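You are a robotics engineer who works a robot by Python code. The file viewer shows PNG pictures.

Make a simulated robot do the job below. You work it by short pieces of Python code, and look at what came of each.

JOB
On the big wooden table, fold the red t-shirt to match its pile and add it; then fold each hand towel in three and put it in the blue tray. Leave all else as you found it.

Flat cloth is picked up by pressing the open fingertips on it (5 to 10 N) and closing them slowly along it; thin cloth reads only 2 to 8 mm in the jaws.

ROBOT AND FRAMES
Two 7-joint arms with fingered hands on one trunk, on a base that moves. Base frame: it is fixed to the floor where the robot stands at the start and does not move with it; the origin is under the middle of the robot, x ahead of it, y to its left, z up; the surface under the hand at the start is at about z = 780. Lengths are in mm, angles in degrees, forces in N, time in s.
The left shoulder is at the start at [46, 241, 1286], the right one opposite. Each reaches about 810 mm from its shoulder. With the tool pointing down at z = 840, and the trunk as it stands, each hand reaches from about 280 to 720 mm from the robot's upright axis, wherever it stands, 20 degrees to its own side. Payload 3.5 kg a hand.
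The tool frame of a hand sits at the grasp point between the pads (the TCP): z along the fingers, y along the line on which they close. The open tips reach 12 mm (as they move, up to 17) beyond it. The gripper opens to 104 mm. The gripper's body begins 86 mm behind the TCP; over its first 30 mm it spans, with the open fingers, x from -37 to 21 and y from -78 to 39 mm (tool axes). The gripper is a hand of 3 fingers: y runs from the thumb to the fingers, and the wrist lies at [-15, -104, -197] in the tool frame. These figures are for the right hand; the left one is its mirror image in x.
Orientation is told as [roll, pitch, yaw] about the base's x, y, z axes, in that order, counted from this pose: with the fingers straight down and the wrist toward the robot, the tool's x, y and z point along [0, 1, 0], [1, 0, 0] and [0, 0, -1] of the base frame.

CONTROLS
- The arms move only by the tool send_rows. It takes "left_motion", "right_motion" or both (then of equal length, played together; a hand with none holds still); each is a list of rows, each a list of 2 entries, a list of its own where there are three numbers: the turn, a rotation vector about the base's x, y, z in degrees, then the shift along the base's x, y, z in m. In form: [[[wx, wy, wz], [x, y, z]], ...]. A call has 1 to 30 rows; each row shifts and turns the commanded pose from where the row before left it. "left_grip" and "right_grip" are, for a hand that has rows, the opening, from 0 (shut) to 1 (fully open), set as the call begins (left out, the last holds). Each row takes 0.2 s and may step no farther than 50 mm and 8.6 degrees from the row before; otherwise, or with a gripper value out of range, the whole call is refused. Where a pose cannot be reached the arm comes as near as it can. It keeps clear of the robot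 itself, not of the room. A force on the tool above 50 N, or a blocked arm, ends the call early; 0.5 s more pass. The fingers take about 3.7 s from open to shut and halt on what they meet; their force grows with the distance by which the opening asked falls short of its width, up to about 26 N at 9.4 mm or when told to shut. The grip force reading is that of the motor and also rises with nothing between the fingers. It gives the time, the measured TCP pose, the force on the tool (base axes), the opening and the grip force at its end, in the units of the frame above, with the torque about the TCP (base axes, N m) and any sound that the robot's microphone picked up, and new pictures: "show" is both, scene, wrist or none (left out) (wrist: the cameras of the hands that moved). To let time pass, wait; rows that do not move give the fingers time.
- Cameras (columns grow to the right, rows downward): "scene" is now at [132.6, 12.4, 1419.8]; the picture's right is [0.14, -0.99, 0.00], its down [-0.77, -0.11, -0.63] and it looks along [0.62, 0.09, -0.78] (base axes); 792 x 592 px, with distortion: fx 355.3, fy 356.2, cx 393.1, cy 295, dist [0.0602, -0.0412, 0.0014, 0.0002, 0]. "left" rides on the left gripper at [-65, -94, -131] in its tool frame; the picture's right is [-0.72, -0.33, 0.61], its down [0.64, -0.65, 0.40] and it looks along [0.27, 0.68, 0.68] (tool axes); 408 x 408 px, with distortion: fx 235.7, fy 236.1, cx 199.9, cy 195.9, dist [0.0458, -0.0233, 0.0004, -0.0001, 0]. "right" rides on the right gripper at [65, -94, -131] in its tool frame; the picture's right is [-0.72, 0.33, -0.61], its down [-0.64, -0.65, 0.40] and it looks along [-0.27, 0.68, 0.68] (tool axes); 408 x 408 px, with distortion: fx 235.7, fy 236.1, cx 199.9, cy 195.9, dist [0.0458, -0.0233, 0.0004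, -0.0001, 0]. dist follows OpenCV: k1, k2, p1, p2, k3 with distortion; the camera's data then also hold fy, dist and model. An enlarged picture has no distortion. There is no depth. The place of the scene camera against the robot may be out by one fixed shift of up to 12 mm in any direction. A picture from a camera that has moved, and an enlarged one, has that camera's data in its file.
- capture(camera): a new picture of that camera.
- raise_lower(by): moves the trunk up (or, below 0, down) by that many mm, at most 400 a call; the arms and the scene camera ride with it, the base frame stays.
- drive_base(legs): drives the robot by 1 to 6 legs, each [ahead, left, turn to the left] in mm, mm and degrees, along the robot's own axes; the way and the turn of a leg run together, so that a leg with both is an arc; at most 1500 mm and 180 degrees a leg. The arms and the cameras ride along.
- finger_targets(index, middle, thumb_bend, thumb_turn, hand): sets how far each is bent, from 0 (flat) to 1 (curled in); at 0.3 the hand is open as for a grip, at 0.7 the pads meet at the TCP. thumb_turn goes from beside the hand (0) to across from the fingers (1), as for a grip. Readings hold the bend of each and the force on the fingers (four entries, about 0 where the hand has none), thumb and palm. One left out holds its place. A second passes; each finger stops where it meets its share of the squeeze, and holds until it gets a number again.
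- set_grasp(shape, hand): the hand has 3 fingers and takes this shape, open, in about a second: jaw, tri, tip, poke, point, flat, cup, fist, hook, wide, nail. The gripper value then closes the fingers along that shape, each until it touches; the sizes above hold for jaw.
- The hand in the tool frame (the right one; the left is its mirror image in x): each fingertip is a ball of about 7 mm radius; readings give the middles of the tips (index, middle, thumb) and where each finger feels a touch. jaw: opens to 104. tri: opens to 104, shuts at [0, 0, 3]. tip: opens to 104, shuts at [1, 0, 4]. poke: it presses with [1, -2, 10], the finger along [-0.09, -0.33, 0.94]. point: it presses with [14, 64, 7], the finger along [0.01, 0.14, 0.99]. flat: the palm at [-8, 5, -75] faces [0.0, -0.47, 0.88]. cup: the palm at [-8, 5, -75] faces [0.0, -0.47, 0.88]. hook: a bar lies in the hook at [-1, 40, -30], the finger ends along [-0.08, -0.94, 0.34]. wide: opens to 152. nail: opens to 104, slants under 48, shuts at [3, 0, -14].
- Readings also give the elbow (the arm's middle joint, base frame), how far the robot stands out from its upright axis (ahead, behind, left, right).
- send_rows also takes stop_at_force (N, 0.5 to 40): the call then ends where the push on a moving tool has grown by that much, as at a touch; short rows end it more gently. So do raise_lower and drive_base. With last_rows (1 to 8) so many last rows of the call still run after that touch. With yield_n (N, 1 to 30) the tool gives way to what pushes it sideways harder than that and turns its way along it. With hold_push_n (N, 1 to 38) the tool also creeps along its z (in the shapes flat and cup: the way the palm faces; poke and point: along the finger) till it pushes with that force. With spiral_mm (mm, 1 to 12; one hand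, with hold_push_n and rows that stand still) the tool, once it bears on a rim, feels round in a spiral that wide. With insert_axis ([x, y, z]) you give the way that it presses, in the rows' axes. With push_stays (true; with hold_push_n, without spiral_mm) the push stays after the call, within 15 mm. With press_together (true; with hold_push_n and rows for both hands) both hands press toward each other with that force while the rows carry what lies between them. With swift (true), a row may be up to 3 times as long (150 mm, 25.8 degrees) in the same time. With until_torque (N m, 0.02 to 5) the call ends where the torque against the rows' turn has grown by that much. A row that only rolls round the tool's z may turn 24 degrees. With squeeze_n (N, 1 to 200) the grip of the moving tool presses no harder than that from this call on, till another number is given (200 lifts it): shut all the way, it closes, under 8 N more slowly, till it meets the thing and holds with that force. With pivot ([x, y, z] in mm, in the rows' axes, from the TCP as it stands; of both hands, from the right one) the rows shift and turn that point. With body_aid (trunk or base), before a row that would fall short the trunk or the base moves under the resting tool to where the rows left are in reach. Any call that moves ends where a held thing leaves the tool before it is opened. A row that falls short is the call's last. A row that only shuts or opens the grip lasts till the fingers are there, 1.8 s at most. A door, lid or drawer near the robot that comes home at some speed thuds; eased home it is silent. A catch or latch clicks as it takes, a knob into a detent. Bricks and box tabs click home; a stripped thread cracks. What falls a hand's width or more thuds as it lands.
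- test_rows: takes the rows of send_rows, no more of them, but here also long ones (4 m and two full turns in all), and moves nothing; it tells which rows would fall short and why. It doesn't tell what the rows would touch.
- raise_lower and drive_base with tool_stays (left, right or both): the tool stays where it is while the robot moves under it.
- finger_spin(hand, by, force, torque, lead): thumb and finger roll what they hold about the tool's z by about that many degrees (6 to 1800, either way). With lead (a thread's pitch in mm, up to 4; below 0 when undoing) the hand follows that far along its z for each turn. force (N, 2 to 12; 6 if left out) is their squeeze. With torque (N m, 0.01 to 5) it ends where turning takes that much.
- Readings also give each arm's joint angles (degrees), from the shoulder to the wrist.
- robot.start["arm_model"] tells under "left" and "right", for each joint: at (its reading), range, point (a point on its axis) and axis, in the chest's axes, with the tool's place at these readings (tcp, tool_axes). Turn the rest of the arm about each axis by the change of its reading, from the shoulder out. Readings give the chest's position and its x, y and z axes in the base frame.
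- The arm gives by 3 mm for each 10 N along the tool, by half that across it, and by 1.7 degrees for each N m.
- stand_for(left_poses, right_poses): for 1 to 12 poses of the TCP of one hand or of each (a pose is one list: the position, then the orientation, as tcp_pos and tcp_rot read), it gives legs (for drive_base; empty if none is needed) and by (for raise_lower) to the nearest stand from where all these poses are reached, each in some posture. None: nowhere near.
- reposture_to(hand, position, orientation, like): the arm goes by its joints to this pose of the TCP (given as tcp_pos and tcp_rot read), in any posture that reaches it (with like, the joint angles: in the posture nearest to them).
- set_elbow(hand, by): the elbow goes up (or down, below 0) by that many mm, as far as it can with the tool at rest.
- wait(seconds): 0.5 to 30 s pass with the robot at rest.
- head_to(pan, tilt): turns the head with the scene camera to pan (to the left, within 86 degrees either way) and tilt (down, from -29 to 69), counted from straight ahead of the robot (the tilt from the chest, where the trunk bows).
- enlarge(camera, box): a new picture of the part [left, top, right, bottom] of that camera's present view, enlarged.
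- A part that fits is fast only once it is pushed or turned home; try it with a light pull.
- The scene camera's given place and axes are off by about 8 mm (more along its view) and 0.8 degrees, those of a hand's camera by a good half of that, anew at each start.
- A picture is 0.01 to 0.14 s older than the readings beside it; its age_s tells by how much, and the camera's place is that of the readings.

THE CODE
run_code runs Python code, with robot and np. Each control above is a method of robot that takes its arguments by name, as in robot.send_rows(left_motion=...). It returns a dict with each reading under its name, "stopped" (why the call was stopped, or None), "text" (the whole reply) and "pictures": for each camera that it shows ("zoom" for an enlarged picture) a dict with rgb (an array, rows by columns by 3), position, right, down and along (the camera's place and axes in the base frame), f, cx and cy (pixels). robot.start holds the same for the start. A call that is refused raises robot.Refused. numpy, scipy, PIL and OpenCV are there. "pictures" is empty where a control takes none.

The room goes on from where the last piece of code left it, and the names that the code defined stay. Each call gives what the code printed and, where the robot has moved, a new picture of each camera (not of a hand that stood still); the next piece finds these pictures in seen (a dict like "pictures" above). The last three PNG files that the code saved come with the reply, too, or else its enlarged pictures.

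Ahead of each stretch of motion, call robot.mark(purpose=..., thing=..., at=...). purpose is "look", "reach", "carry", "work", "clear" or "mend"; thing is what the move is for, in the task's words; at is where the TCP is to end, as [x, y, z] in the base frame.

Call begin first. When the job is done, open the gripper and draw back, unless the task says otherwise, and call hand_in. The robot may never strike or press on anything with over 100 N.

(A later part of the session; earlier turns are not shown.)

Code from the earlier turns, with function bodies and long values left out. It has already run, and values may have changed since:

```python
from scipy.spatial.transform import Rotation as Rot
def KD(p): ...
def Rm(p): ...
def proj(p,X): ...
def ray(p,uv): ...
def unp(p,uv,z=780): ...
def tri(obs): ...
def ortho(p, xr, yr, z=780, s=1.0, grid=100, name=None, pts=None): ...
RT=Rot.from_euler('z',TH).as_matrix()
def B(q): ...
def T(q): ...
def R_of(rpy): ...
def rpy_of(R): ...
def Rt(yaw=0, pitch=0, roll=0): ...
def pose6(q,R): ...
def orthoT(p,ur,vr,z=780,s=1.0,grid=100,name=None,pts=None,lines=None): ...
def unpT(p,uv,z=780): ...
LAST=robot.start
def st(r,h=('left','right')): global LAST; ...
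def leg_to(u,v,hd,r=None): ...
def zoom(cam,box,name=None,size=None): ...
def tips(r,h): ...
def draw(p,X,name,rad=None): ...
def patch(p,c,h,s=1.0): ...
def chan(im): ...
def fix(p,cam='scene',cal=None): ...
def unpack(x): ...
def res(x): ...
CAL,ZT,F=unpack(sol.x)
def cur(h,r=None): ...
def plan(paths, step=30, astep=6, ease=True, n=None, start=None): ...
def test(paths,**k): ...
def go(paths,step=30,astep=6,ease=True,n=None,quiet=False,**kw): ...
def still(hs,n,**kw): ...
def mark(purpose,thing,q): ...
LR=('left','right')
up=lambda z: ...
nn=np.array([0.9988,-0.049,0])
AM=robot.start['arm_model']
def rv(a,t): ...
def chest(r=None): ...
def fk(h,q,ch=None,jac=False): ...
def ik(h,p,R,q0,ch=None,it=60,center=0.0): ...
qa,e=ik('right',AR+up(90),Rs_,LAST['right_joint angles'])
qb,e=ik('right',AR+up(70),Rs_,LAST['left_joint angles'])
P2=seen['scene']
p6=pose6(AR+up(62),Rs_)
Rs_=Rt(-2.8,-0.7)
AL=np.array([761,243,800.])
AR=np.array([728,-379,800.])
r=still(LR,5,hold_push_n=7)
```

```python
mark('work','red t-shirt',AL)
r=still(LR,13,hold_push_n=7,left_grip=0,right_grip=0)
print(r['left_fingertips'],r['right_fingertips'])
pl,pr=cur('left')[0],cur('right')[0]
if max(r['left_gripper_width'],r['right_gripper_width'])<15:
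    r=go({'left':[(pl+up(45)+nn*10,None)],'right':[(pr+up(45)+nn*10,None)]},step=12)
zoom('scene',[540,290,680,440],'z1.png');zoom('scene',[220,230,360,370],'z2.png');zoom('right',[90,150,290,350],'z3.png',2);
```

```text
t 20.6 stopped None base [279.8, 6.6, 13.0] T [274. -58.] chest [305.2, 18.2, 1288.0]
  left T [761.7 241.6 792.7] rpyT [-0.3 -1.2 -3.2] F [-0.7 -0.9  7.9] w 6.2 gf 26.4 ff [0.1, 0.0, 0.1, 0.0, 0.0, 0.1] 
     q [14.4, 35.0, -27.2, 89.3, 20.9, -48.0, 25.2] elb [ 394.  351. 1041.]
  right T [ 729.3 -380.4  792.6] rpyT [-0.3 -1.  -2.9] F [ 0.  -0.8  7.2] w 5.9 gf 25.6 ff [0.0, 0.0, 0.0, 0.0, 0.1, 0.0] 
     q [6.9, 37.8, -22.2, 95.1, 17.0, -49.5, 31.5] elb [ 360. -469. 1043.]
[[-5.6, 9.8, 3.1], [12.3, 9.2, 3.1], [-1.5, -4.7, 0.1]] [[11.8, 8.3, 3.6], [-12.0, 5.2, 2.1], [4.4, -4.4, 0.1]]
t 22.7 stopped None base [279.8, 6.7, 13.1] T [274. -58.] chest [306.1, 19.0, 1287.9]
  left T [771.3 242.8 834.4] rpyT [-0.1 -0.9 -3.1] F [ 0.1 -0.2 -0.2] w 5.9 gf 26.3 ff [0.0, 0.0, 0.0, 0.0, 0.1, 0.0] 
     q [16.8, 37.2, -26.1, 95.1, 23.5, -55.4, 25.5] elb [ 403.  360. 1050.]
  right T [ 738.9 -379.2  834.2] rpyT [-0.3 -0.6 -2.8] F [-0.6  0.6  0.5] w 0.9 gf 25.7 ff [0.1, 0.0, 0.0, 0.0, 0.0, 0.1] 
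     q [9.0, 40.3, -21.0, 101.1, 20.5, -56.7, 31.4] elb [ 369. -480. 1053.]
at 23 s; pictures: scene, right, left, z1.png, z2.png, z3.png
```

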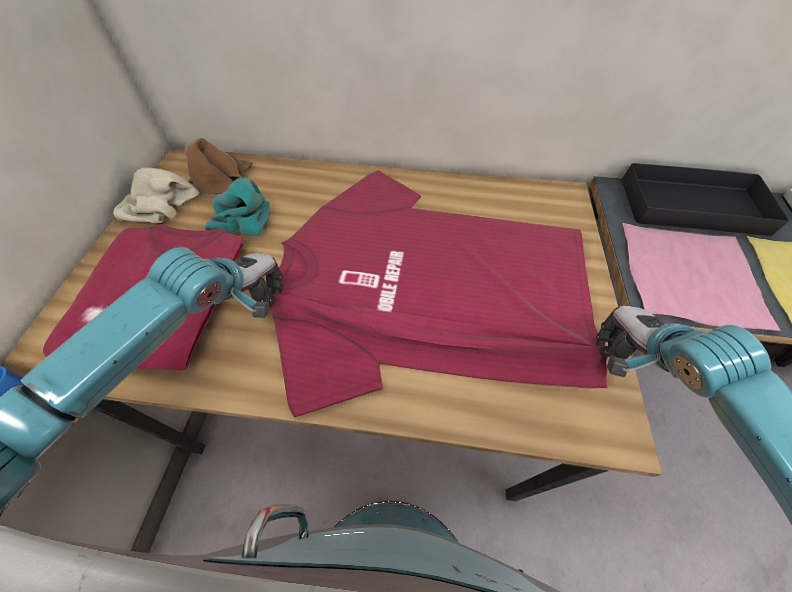

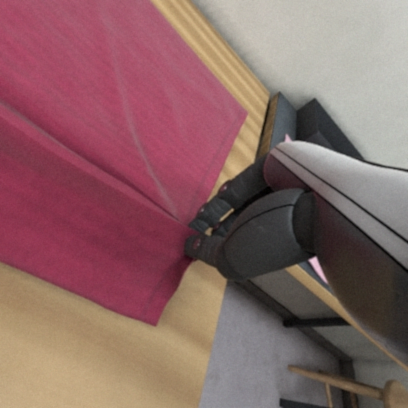

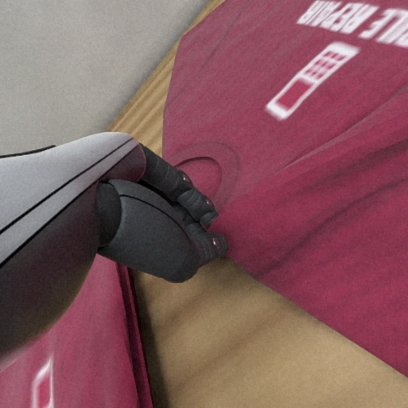

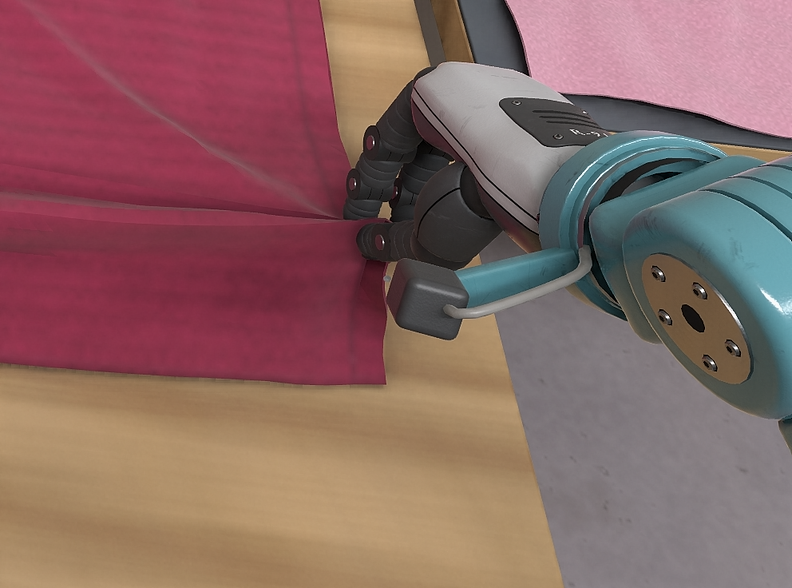

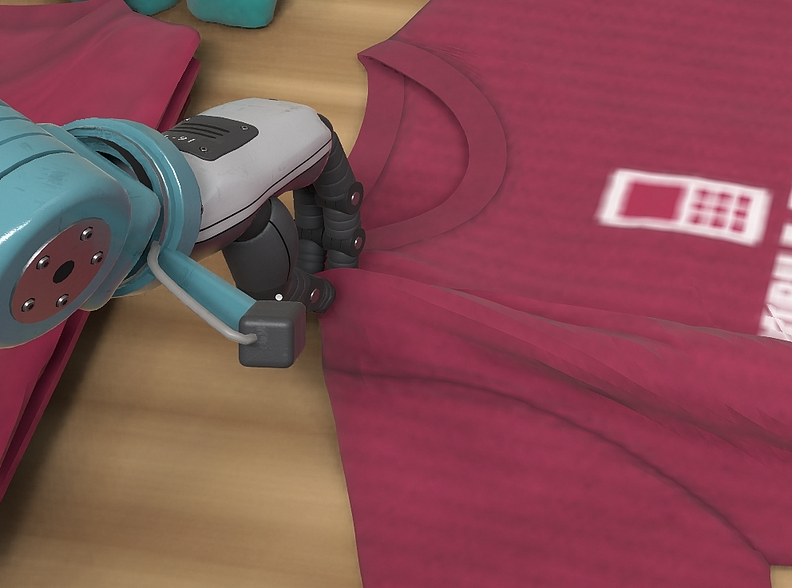

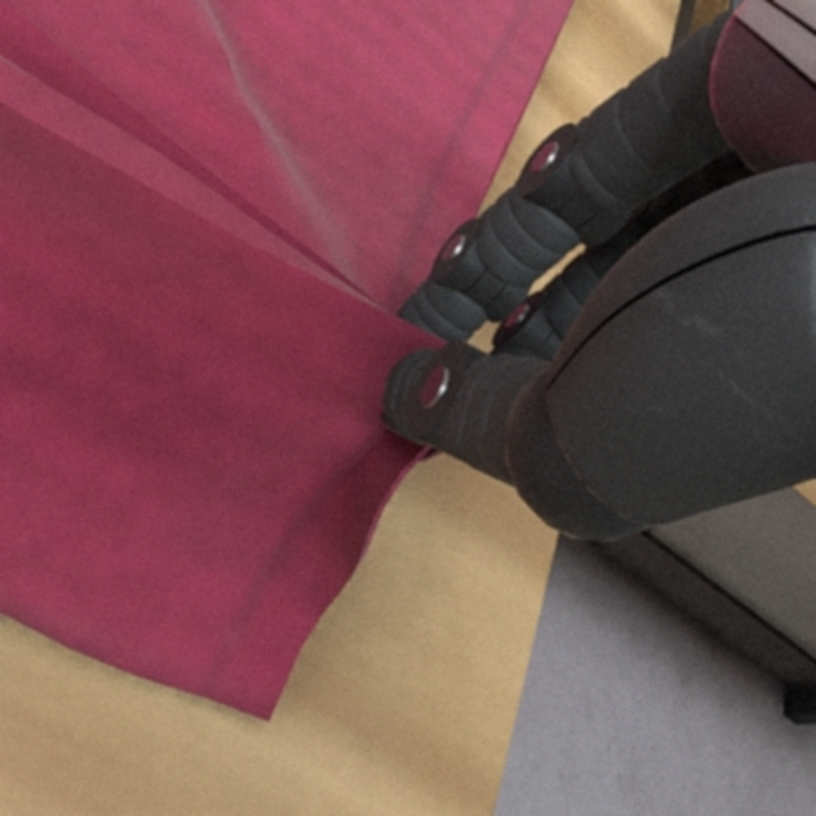

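```python
tt=np.array([0.049,0.9988,0])
mark('work','red t-shirt',AL+180*nn+up(255))
r=go({'left':[(AL+tt*2+nn*70+up(140),None),(AL+tt*3+180*nn+up(255),None)],'right':[(AR-tt*2+nn*70+up(140),None),(AR-tt*3+180*nn+up(255),None)]},step=22)
print(r['left_fingertips'],r['right_fingertips'])
zoom('scene',[150,60,700,440],'z1.png');
```

```text
t 26.7 stopped None base [279.8, 6.7, 13.1] T [274. -58.] chest [306.2, 19.1, 1287.9]
  left T [ 940.4  237.1 1055.1] rpyT [-0.2 -0.7 -3.3] F [ 0.1 -0.9 -0.4] w 5.9 gf 25.9 ff [0.0, 0.1, 0.0, 0.0, 0.1, 0.0] 
     q [62.4, 25.4, -28.6, 66.1, 34.5, -76.0, 10.3] elb [ 574.  305. 1162.]
  right T [ 906.9 -390.3 1054.8] rpyT [-0.3 -0.5 -2.8] F [-0.6  1.7 -1.5] w 0.3 gf 26.2 ff [0.1, 0.1, 0.0, 0.1, 0.1, 0.0] 
     q [56.3, 32.1, -24.9, 76.4, 33.7, -80.2, 15.3] elb [ 545. -443. 1147.]
[[-6.9, 10.3, 4.3], [10.3, 9.0, 3.7], [-2.5, -7.0, 2.1]] [[4.8, 10.7, 4.8], [-11.6, 2.2, 1.3], [2.0, -2.7, 0.5]]
at 28 s; pictures: scene, right, left, z1.png
```

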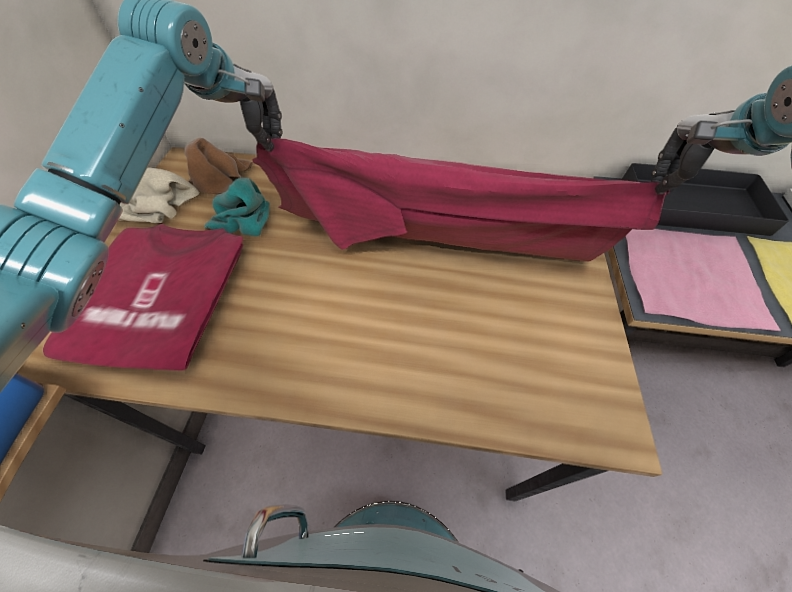

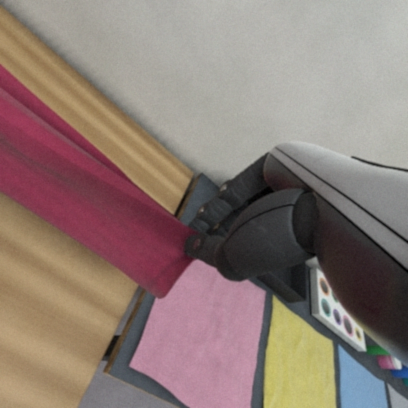

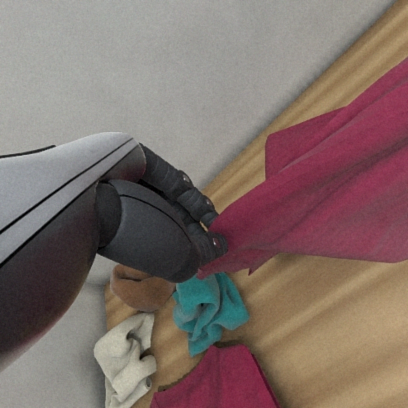

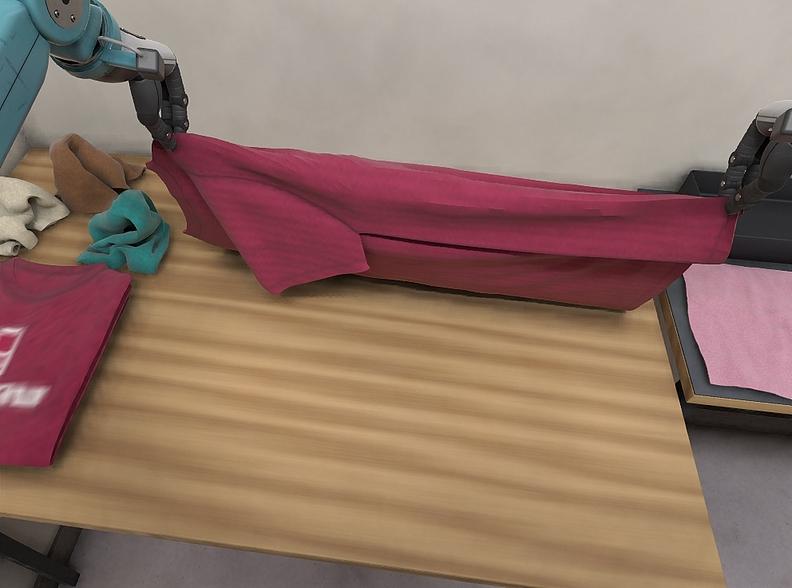

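```python
P3=fix(seen['scene'])
for z in (782,800,820,840,860): print(z,unpT(P3,[[344,250],[407,233],[590,260],[660,229],[402,210]],z).tolist())
zoom('scene',[250,130,450,280],'z1.png');
orthoT(fix(seen['left'],'left'),(650,1300),(-300,600),z=ZT,s=1,name='o1.png');
```

```text
782 [[953.6, 141.8, 782.0], [1026.8, 0.7, 782.0], [994.6, -420.9, 782.0], [1115.1, -603.1, 782.0], [1104.9, 21.7, 782.0]]
800 [[938.3, 136.6, 800.0], [1009.5, -0.4, 800.0], [978.2, -410.1, 800.0], [1095.2, -587.1, 800.0], [1085.3, 20.0, 800.0]]
820 [[921.4, 130.8, 820.0], [990.3, -1.8, 820.0], [959.9, -398.1, 820.0], [1073.1, -569.3, 820.0], [1063.6, 18.0, 820.0]]
840 [[904.4, 125.1, 840.0], [970.9, -3.0, 840.0], [941.6, -386.1, 840.0], [1051.1, -551.6, 840.0], [1041.8, 16.1, 840.0]]
860 [[887.5, 119.3, 860.0], [951.6, -4.3, 860.0], [923.4, -374.1, 860.0], [1029.0, -533.7, 860.0], [1020.1, 14.1, 860.0]]
at 30 s; pictures: z1.png, o1.png
```

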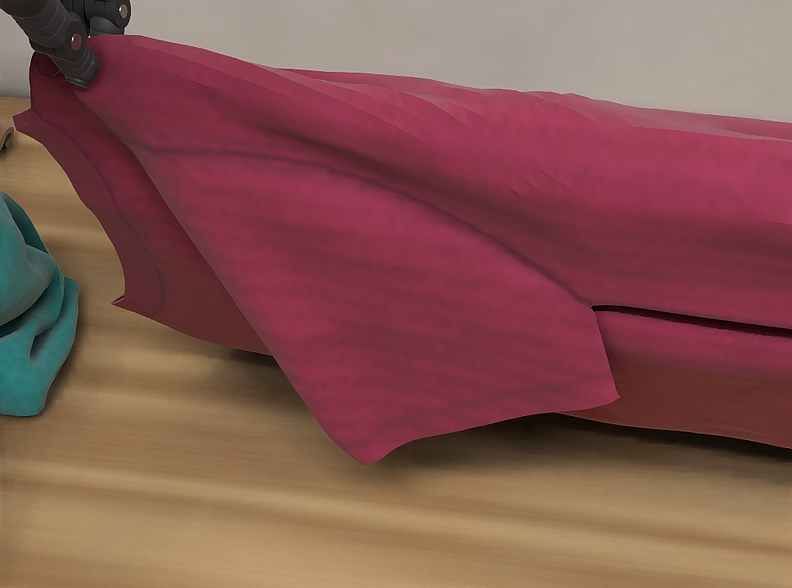

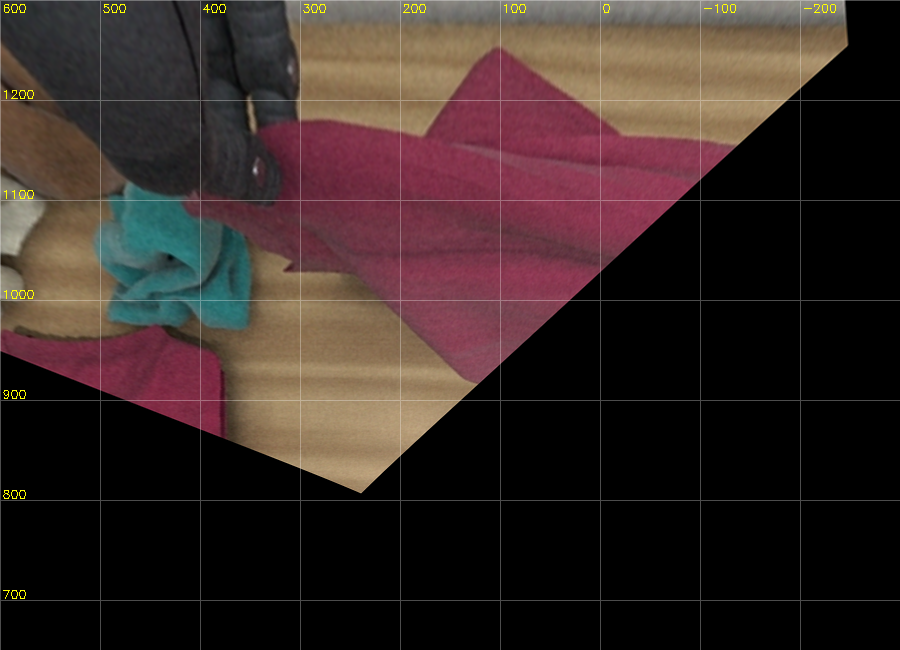

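```python
def both(d,z,sp=3): return {'left':(AL+tt*sp+nn*d+up(z),None),'right':(AR-tt*sp+nn*d+up(z),None)}
def seq(*ws): return {h:[w[h] for w in ws] for h in ws[0]}
mark('work','red t-shirt',AL-120*nn)
r=go(seq(both(150,205),both(10,95),both(-95,14),both(-120,1)),step=20)
zoom('scene',[200,180,700,500],'z1.png');
```

```text
t 34.4 stopped None base [279.8, 6.7, 13.1] T [274. -58.] chest [306.2, 19.0, 1287.2]
  left T [641.3 251.6 800.8] rpyT [-0.1 -1.  -3.1] F [ 0.5 -0.4  0. ] w 5.9 gf 25.6 ff [0.1, 0.0, 0.0, 0.1, 0.0, 0.0] 
     q [-11.4, 43.9, -18.3, 113.1, 12.6, -48.1, 35.8] elb [ 290.  391. 1063.]
  right T [ 607.7 -376.9  801.7] rpyT [-0.2 -0.7 -2.9] F [0.4 1.1 0.4] w 0.3 gf 25.6 ff [0.0, 0.0, 0.0, 0.0, 0.0, 0.0] 
     q [-20.5, 43.9, -12.6, 117.3, 7.6, -48.6, 41.7] elb [ 255. -497. 1073.]
at 35 s; pictures: scene, right, left, z1.png
```

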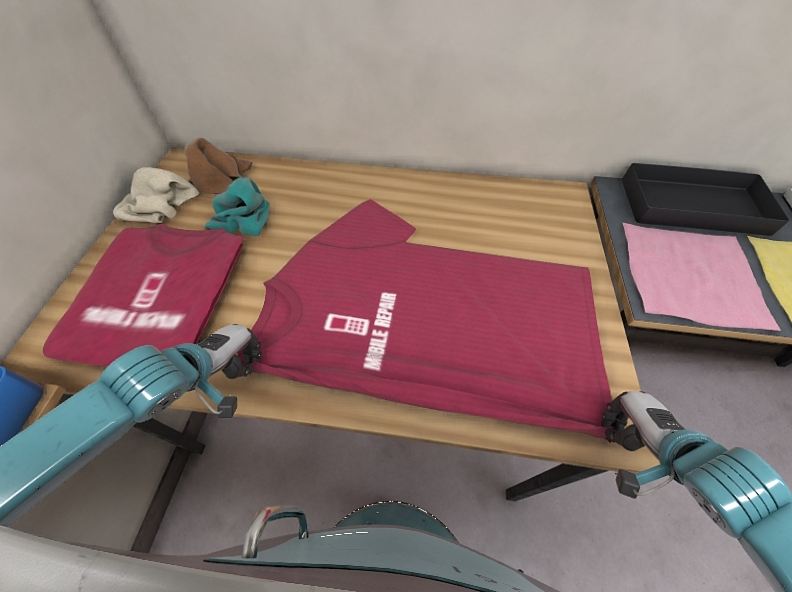

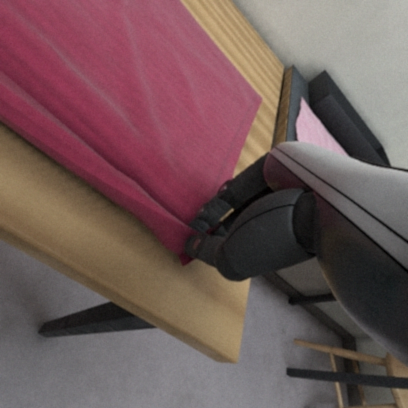

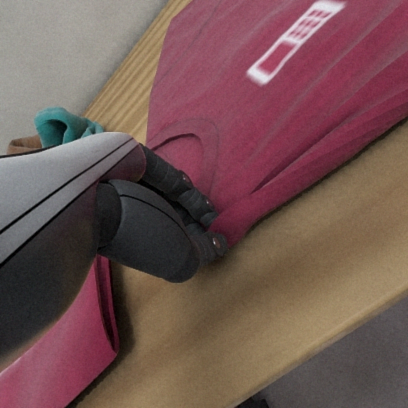

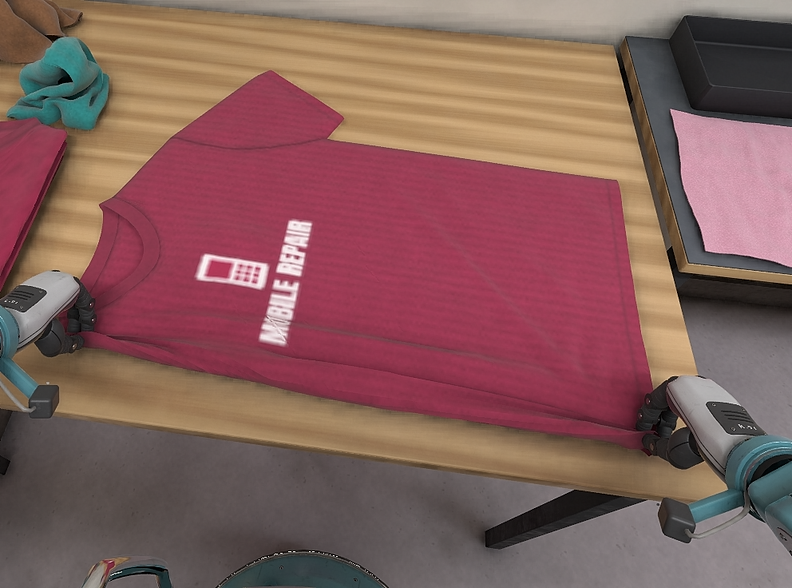

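```python
orthoT(fix(seen['scene']),(500,1200),(-500,400),z=785,s=1.2,name='o1.png');
mark('clear','red t-shirt',cur('left')[0]+up(60))
r=still(LR,4,left_grip=0.3,right_grip=0.3)
pl,pr=cur('left')[0],cur('right')[0]
mark('reach','red t-shirt',[905,240,850])
r=go({'left':[(pl+up(40)+tt*5,None),([780,250,875],None),([905,240,860],None)],'right':[(pr+up(40)-tt*5,None),([750,-390,875],None),([875,-390,860],None)]},step=35,left_grip=0.6,right_grip=0.6)
P4=fix(seen['scene']) if False else fix(robot.capture(camera='scene')['pictures']['scene'])
orthoT(P4,(500,1200),(-500,400),z=785,s=1.2,grid=50,name='o2.png');
```

```text
t 36.3 stopped None base [279.8, 6.7, 13.1] T [274. -58.] chest [306.3, 19.0, 1287.1]
  left T [641.3 251.7 800.7] rpyT [-0.1 -0.8 -3. ] F [ 0.4  0.5 -0.3] w 32.9 gf 0.0 ff [0.0, 0.0, 0.0, 0.0, 0.0, 0.0] 
     q [-11.3, 43.9, -18.4, 113.0, 12.7, -48.2, 35.8] elb [ 291.  392. 1063.]
  right T [ 607.9 -377.1  801.6] rpyT [-0.3 -0.6 -2.9] F [-0.3  0.6 -0.5] w 32.5 gf 0.0 ff [0.0, 0.0, 0.0, 0.0, 0.0, 0.1] 
     q [-20.4, 44.0, -12.7, 117.2, 7.7, -48.7, 41.7] elb [ 255. -497. 1073.]
t 39.2 stopped None base [279.8, 6.7, 13.1] T [274. -58.] chest [306.1, 19.0, 1287.1]
  left T [904.9 239.9 860.2] rpyT [-0.2 -0.8 -3.2] F [-0.4  0.3  0.2] w 60.1 gf 0.1 ff [0.1, 0.0, 0.1, 0.0, 0.0, 0.1] 
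     q [44.2, 24.1, -30.9, 58.8, 30.9, -51.1, 10.1] elb [ 523.  298. 1086.]
  right T [ 875.4 -389.8  859.3] rpyT [-0.3 -0.6 -2.8] F [-0.1  0.2  0.5] w 59.8 gf 0.1 ff [0.0, 0.0, 0.0, 0.1, 0.1, 0.0] 
     q [37.6, 29.5, -26.9, 67.8, 28.0, -54.1, 16.0] elb [ 491. -431. 1076.]
at 39 s; pictures: scene, right, left, o1.png, o2.png
```

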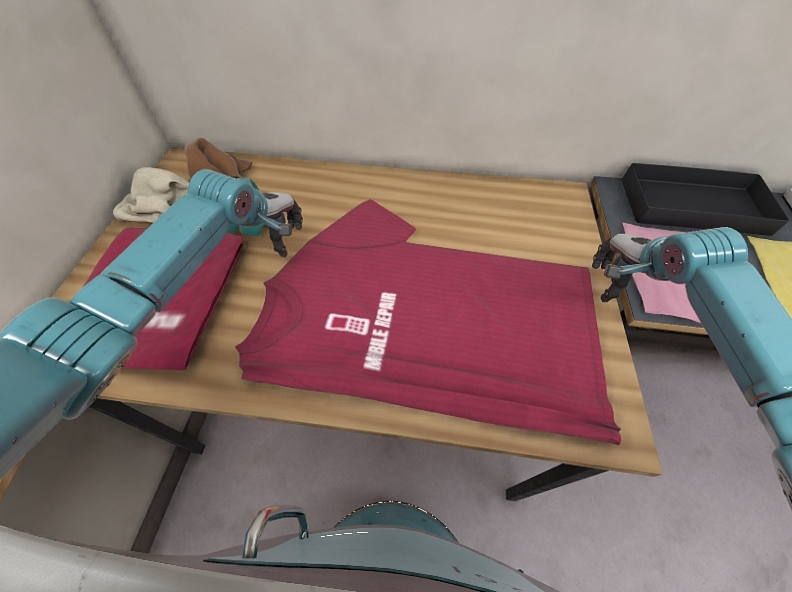

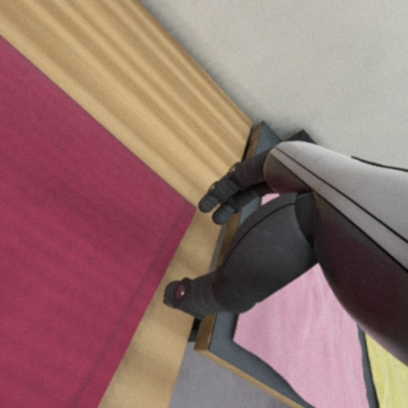

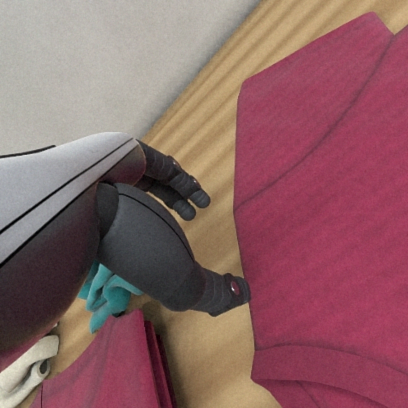

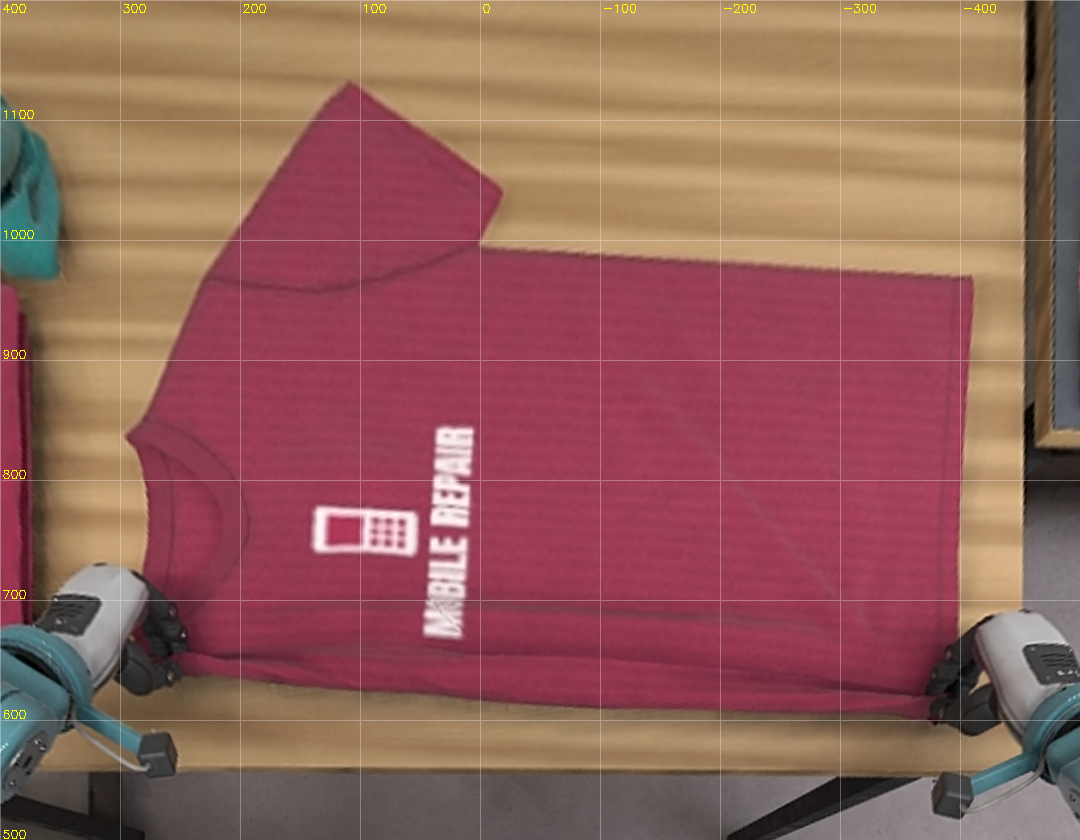

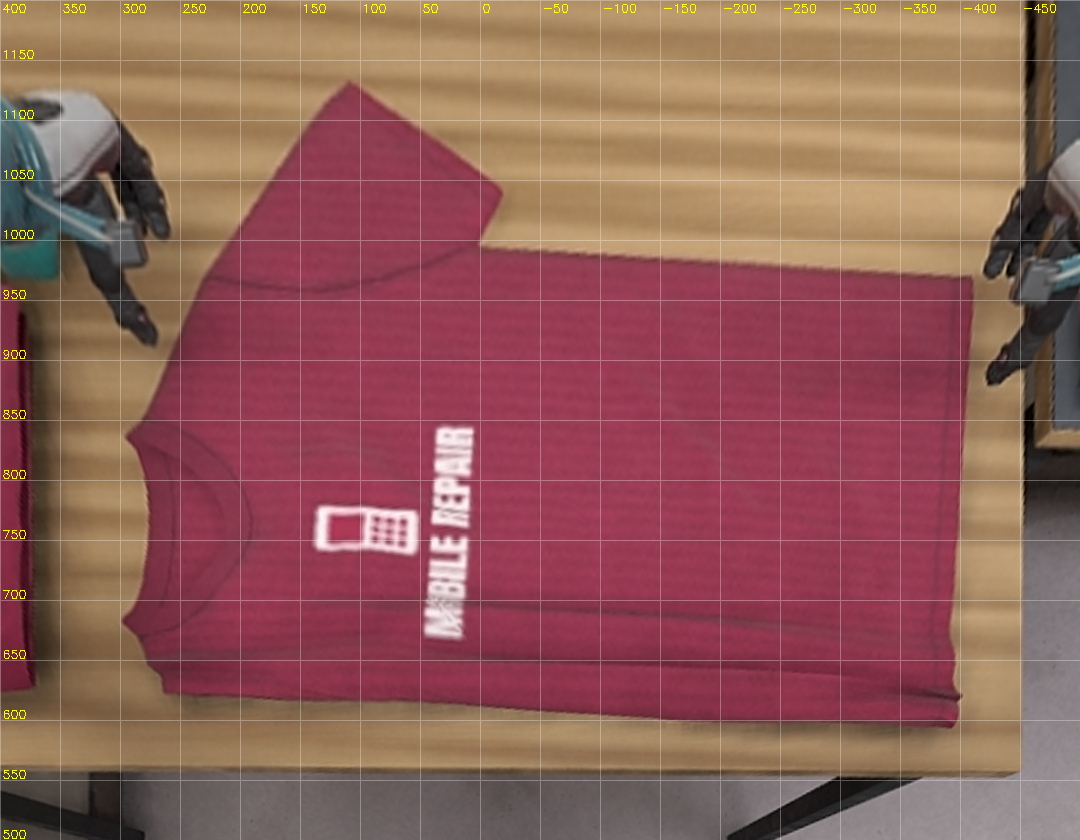

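```python
zoom('scene',[225,300,435,440],'z1.png');zoom('scene',[430,330,640,470],'z2.png')
def pinch(hs,n=11,f=7):
    r=robot.send_rows(**{h+'_motion':[[[0,0,0],[0,0,0]]]*4 for h in hs},hold_push_n=f); st(r,hs)
    return still(hs,n,hold_push_n=f,**{h+'_grip':0 for h in hs})
AL=np.array([914,220,798.]);AR=np.array([883,-380,798.])
test(seq(both(0,0,0),both(-120,130),both(-245,225),both(-125,85),both(-14,0)))
mark('reach','red t-shirt',AL)
r=go(seq(both(0,22,0),both(0,0,0)),step=25,left_grip=0.52,right_grip=0.52)
mark('work','red t-shirt',AL)
r=pinch(LR)
```

```text
27 rows: every row is in reach
left fingertips at the last pose, as now bent (base frame): [[863.0, 426.0, 795.0], [860.0, 443.0, 795.0], [786.0, 418.0, 794.0]]
right fingertips at the last pose, as now bent (base frame): [[969.0, -159.0, 795.0], [972.0, -176.0, 795.0], [895.0, -180.0, 795.0]]
t 40.3 stopped None base [279.8, 6.7, 13.1] T [274. -58.] chest [306.3, 19.1, 1287.1]
  left T [914.6 220.3 797.6] rpyT [-0.2 -0.8 -3.2] F [-0.1  0.1  0.7] w 53.6 gf 0.0 ff [0.0, 0.0, 0.0, 0.0, 0.0, 0.0] 
     q [48.4, 15.2, -32.3, 36.2, 31.2, -36.7, 4.0] elb [ 547.  252. 1091.]
  right T [ 883.1 -380.3  798.1] rpyT [-0.3 -0.6 -2.8] F [-0.3  0.1  0.9] w 53.0 gf 0.0 ff [0.0, 0.0, 0.1, 0.1, 0.0, 0.0] 
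     q [39.7, 23.1, -28.6, 51.1, 26.7, -42.0, 12.4] elb [ 507. -398. 1070.]
t 41.6 stopped None base [279.8, 6.7, 13.1] T [274. -58.] chest [305.1, 18.8, 1287.2]
  left T [915.5 220.2 793.9] rpyT [-0.3 -0.8 -3.2] F [-0.3  0.3  6.3] w 54.2 gf 0.2 ff [0.0, 0.0, 0.1, 0.0, 0.0, 0.0] 
     q [49.6, 14.0, -32.2, 32.4, 32.3, -34.9, 2.0] elb [ 552.  247. 1095.]
  right T [ 883.4 -380.3  792.8] rpyT [-0.3 -0.7 -2.9] F [-0.4  0.6  8. ] w 53.6 gf 0.1 ff [0.0, 0.0, 0.0, 0.1, 0.1, 0.0] 
     q [40.3, 22.3, -28.7, 48.6, 27.0, -40.5, 11.5] elb [ 510. -395. 1071.]
t 46.4 stopped None base [279.8, 6.7, 13.1] T [274. -58.] chest [304.9, 18.8, 1287.1]
  left T [915.5 219.8 794.6] rpyT [-0.3 -1.  -3.1] F [-0.7  0.5  6. ] w 0.0 gf 25.9 ff [0.0, 0.0, 0.0, 0.0, 0.0, 0.1] 
     q [49.4, 14.2, -32.2, 33.0, 32.1, -34.9, 2.4] elb [ 551.  247. 1094.]
  right T [ 883.3 -379.6  793.8] rpyT [-0.2 -0.9 -2.8] F [-1.2  1.3  7.2] w 0.0 gf 25.7 ff [0.1, 0.0, 0.1, 0.1, 0.0, 0.0] 
     q [40.1, 22.5, -28.6, 49.3, 26.9, -40.6, 11.7] elb [ 509. -396. 1071.]
at 47 s; pictures: scene, right, left, z1.png, z2.png
```

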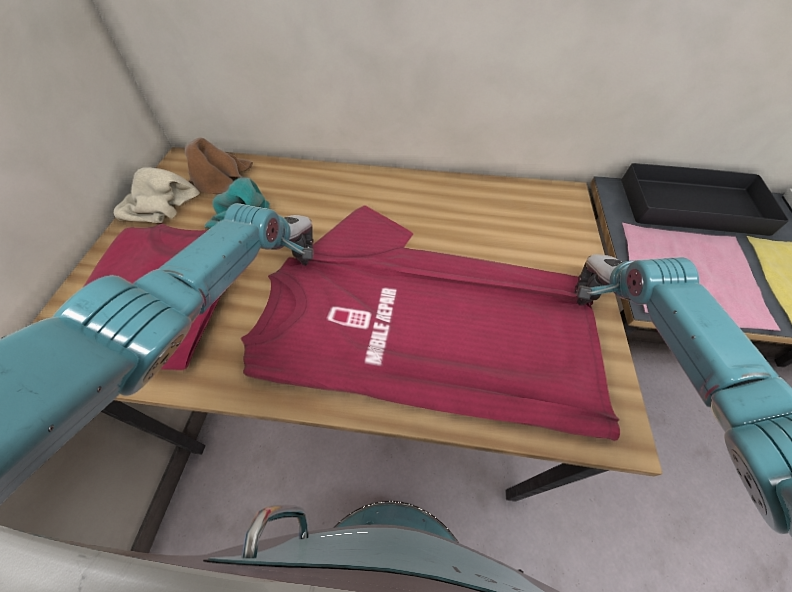

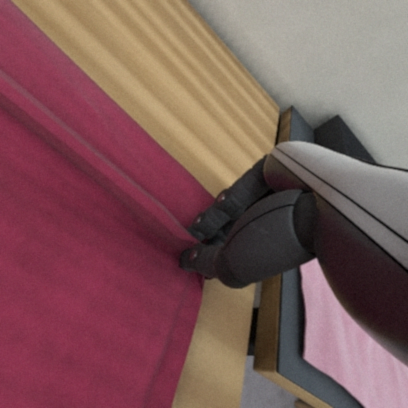

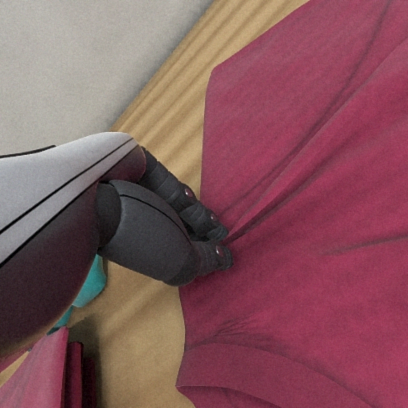

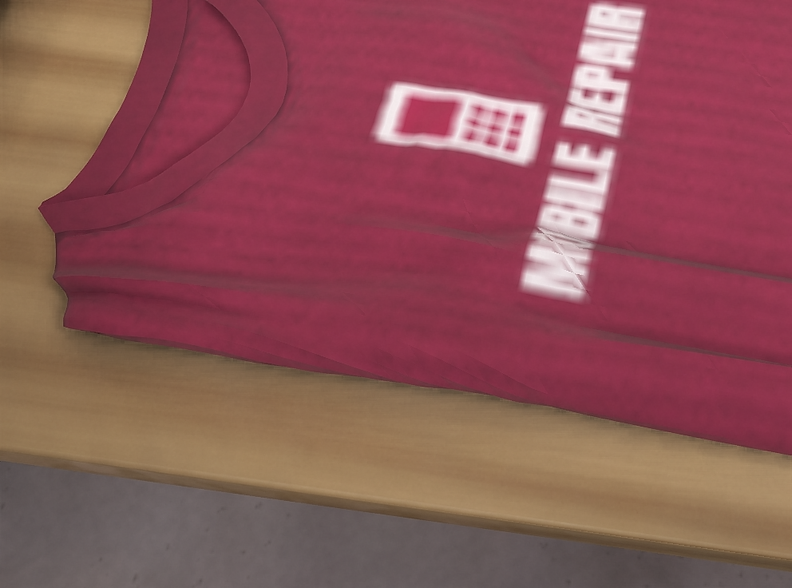

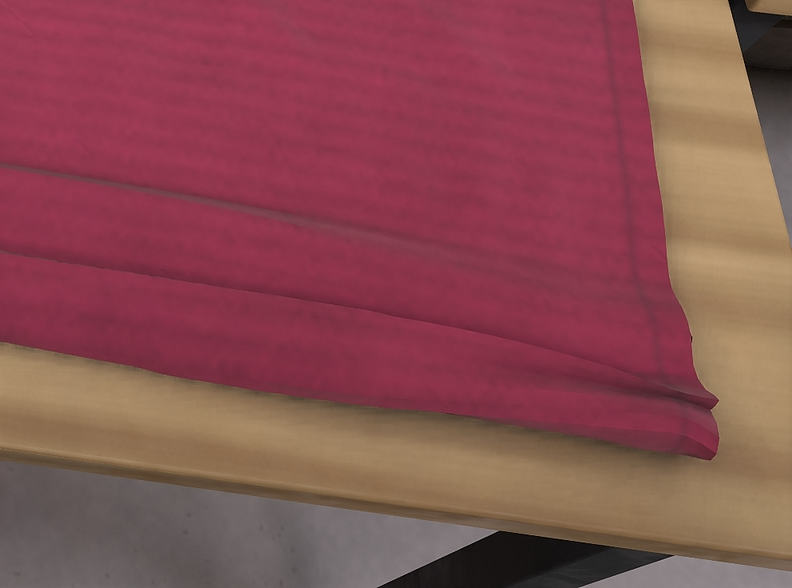

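```python
print(LAST['left_fingertips'],LAST['right_fingertips'])
r=go(seq(both(-35,40,2)),step=14)
print(r['left_fingertips'],r['right_fingertips'])
zoom('scene',[540,220,680,360],'z1.png');zoom('scene',[230,180,370,320],'z2.png');
```

```text
[[-5.0, -1.0, 3.1], [9.7, 1.1, 4.0], [0.4, -14.3, 4.2]] [[5.5, 1.6, 4.0], [-11.6, 0.5, 3.4], [0.3, -13.0, 2.8]]
t 49.2 stopped None base [279.8, 6.7, 13.1] T [274. -58.] chest [306.2, 19.0, 1287.1]
  left T [877.1 223.8 833.4] rpyT [-0.2 -0.8 -3.1] F [ 0.  -0.4 -0.1] w 0.0 gf 26.2 ff [0.0, 0.0, 0.1, 0.1, 0.1, 0.0] 
     q [37.5, 24.2, -30.3, 65.4, 26.2, -50.6, 14.8] elb [ 498.  298. 1065.]
  right T [ 847.5 -380.7  834. ] rpyT [-0.3 -0.7 -2.9] F [ 0.4  1.  -0.2] w 0.0 gf 25.6 ff [0.1, 0.1, 0.0, 0.0, 0.0, 0.1] 
     q [30.9, 30.0, -25.9, 73.3, 24.7, -52.9, 19.4] elb [ 465. -433. 1058.]
  !! left off by 5.0 []
  !! right off by 4.0 []
[[-5.0, -1.0, 3.1], [10.0, -0.4, 4.4], [0.4, -14.3, 4.2]] [[5.5, 1.6, 4.0], [-12.1, -0.3, 5.1], [0.3, -13.0, 2.8]]
at 50 s; pictures: scene, right, left, z1.png, z2.png
```

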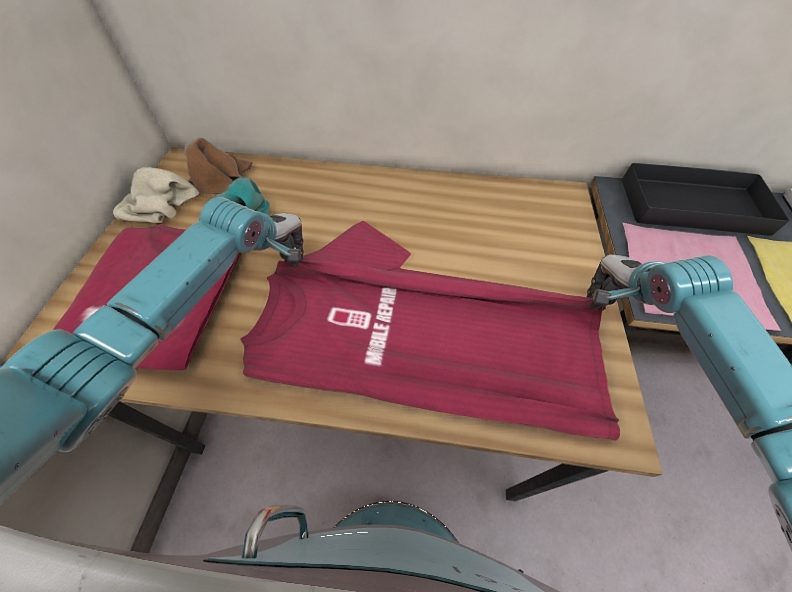

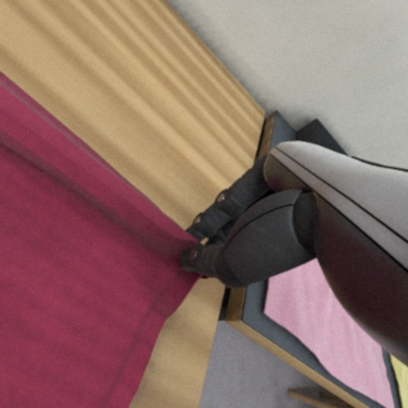

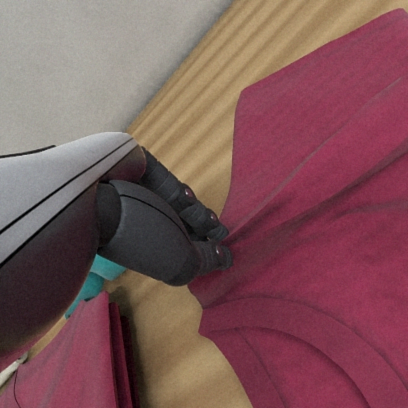

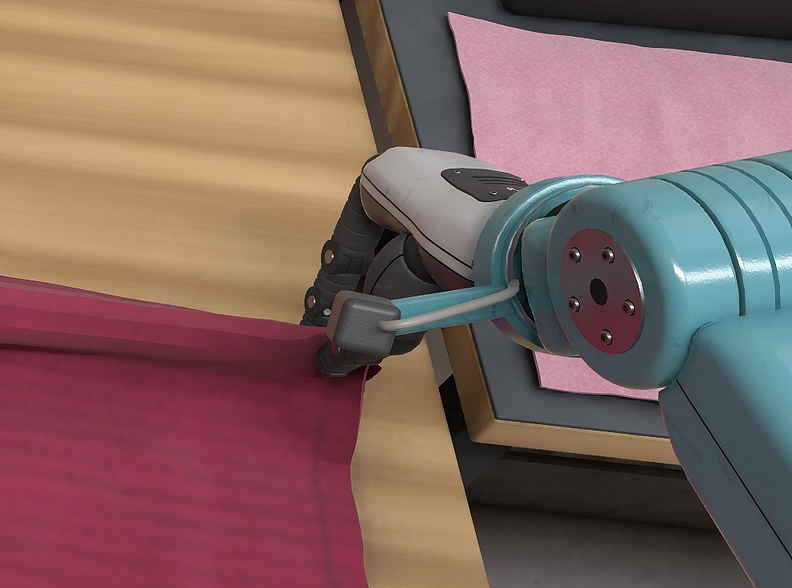

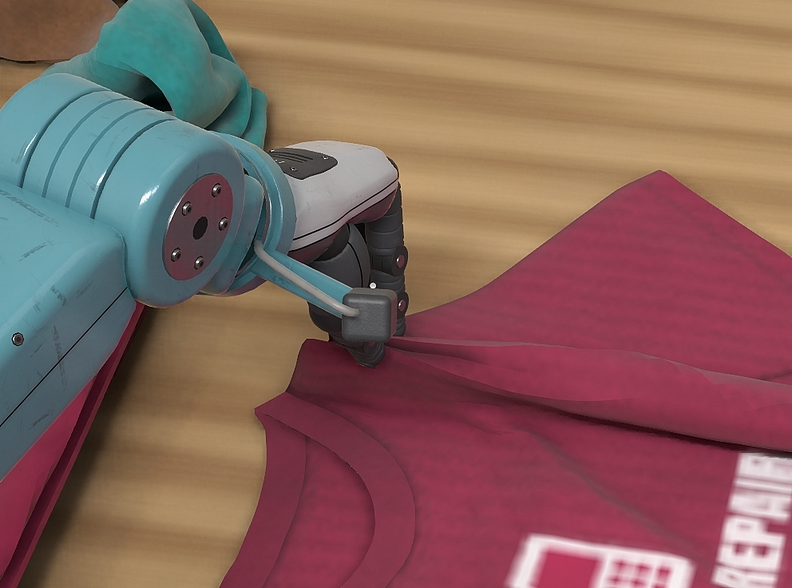

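```python
mark('work','red t-shirt',both(-235,228)['left'][0])
r=go(seq(both(-110,160),both(-235,228)),step=22)
print(r['left_fingertips'],r['right_fingertips'])
zoom('scene',[130,130,730,500],'z1.png');
```

```text
t 53.3 stopped None base [279.8, 6.7, 13.1] T [274. -58.] chest [306.2, 19.0, 1287.8]
  left T [ 680.1  235.4 1026.5] rpyT [ 0.  -0.9 -3.1] F [ 0.3 -0.5 -0.6] w 0.0 gf 25.8 ff [0.0, 0.1, 0.0, 0.1, 0.0, 0.0] 
     q [13.6, 52.3, -9.8, 136.9, 38.6, -88.3, 38.1] elb [ 383.  424. 1105.]
  right T [ 648.  -371.5 1025.1] rpyT [-0.2 -0.7 -2.9] F [ 0.2  1.8 -0.3] w 0.0 gf 26.3 ff [0.1, 0.1, 0.0, 0.0, 0.1, 0.1] 
     q [0.1, 56.3, 1.8, 141.8, 38.7, -87.1, 42.3] elb [ 338. -544. 1118.]
[[-5.0, -1.0, 3.1], [10.0, -0.4, 4.4], [0.7, -14.0, 4.2]] [[5.5, 1.6, 4.0], [-12.1, -0.3, 5.1], [0.3, -13.0, 2.8]]
at 54 s; pictures: scene, right, left, z1.png
```

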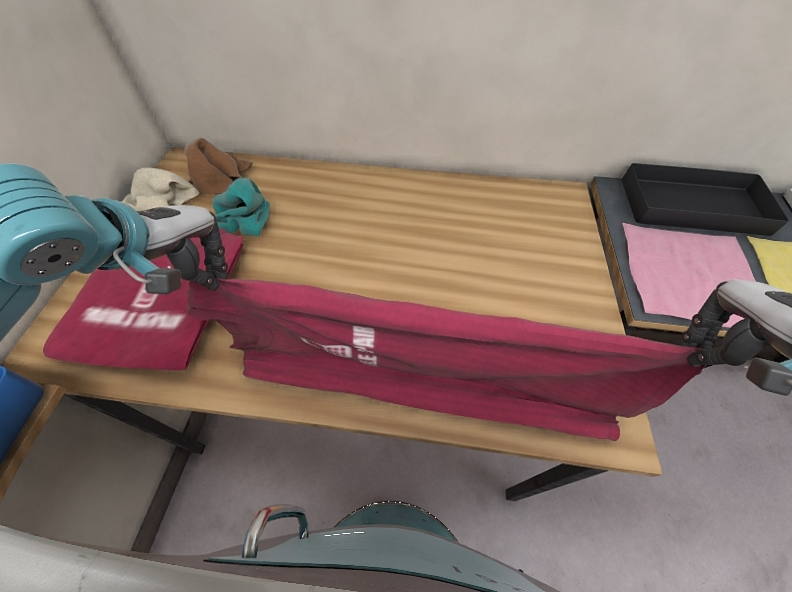

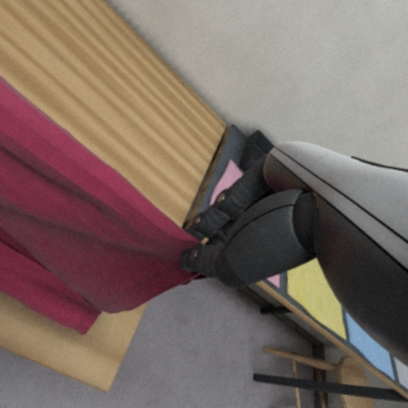

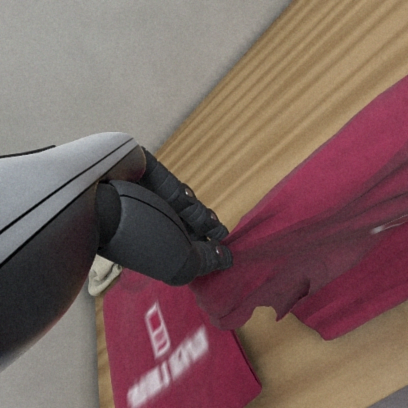

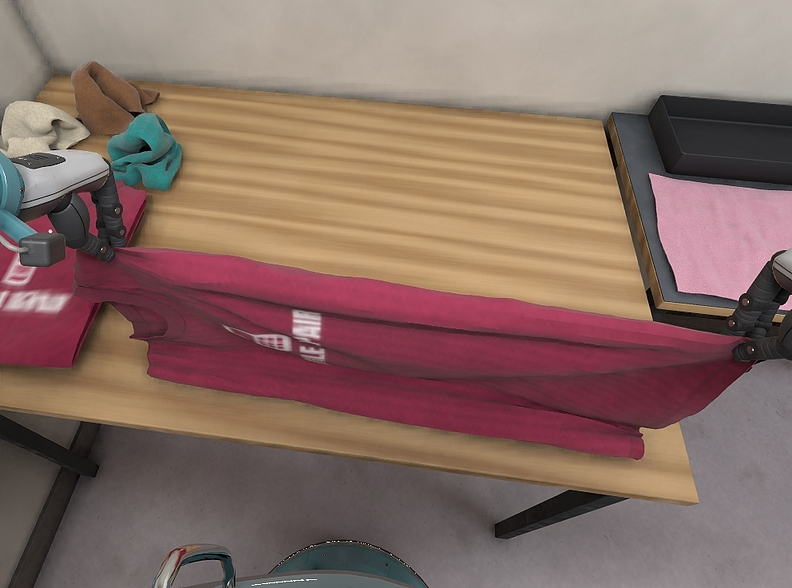

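```python
mark('work','red t-shirt',both(-3,3)['left'][0])
r=go(seq(both(-231,198),both(-112,88),both(-32,14),both(-2,3)),step=20)
zoom('scene',[200,180,700,500],'z1.png');
orthoT(fix(robot.capture(camera='scene')['pictures']['scene']),(500,1100),(-500,400),z=788,s=1.2,grid=50,name='o2.png');
```

```text
t 59.4 stopped None base [279.8, 6.7, 13.1] T [274. -58.] chest [305.9, 18.9, 1287.9]
  left T [912.4 223.4 801. ] rpyT [-0.2 -0.8 -3.1] F [ 0.2 -0.6  1.5] w 0.0 gf 26.4 ff [0.1, 0.0, 0.0, 0.0, 0.0, 0.0] 
     q [47.3, 16.0, -31.4, 38.5, 30.6, -37.9, 4.2] elb [ 542.  256. 1089.]
  right T [ 880.6 -382.9  801.8] rpyT [-0.3 -0.6 -2.9] F [-1.6  1.   0.6] w 0.0 gf 26.3 ff [0.1, 0.1, 0.0, 0.1, 0.0, 0.0] 
     q [38.8, 23.3, -27.0, 52.7, 26.2, -43.1, 11.8] elb [ 503. -401. 1069.]
at 59 s; pictures: scene, right, left, z1.png, o2.png
```

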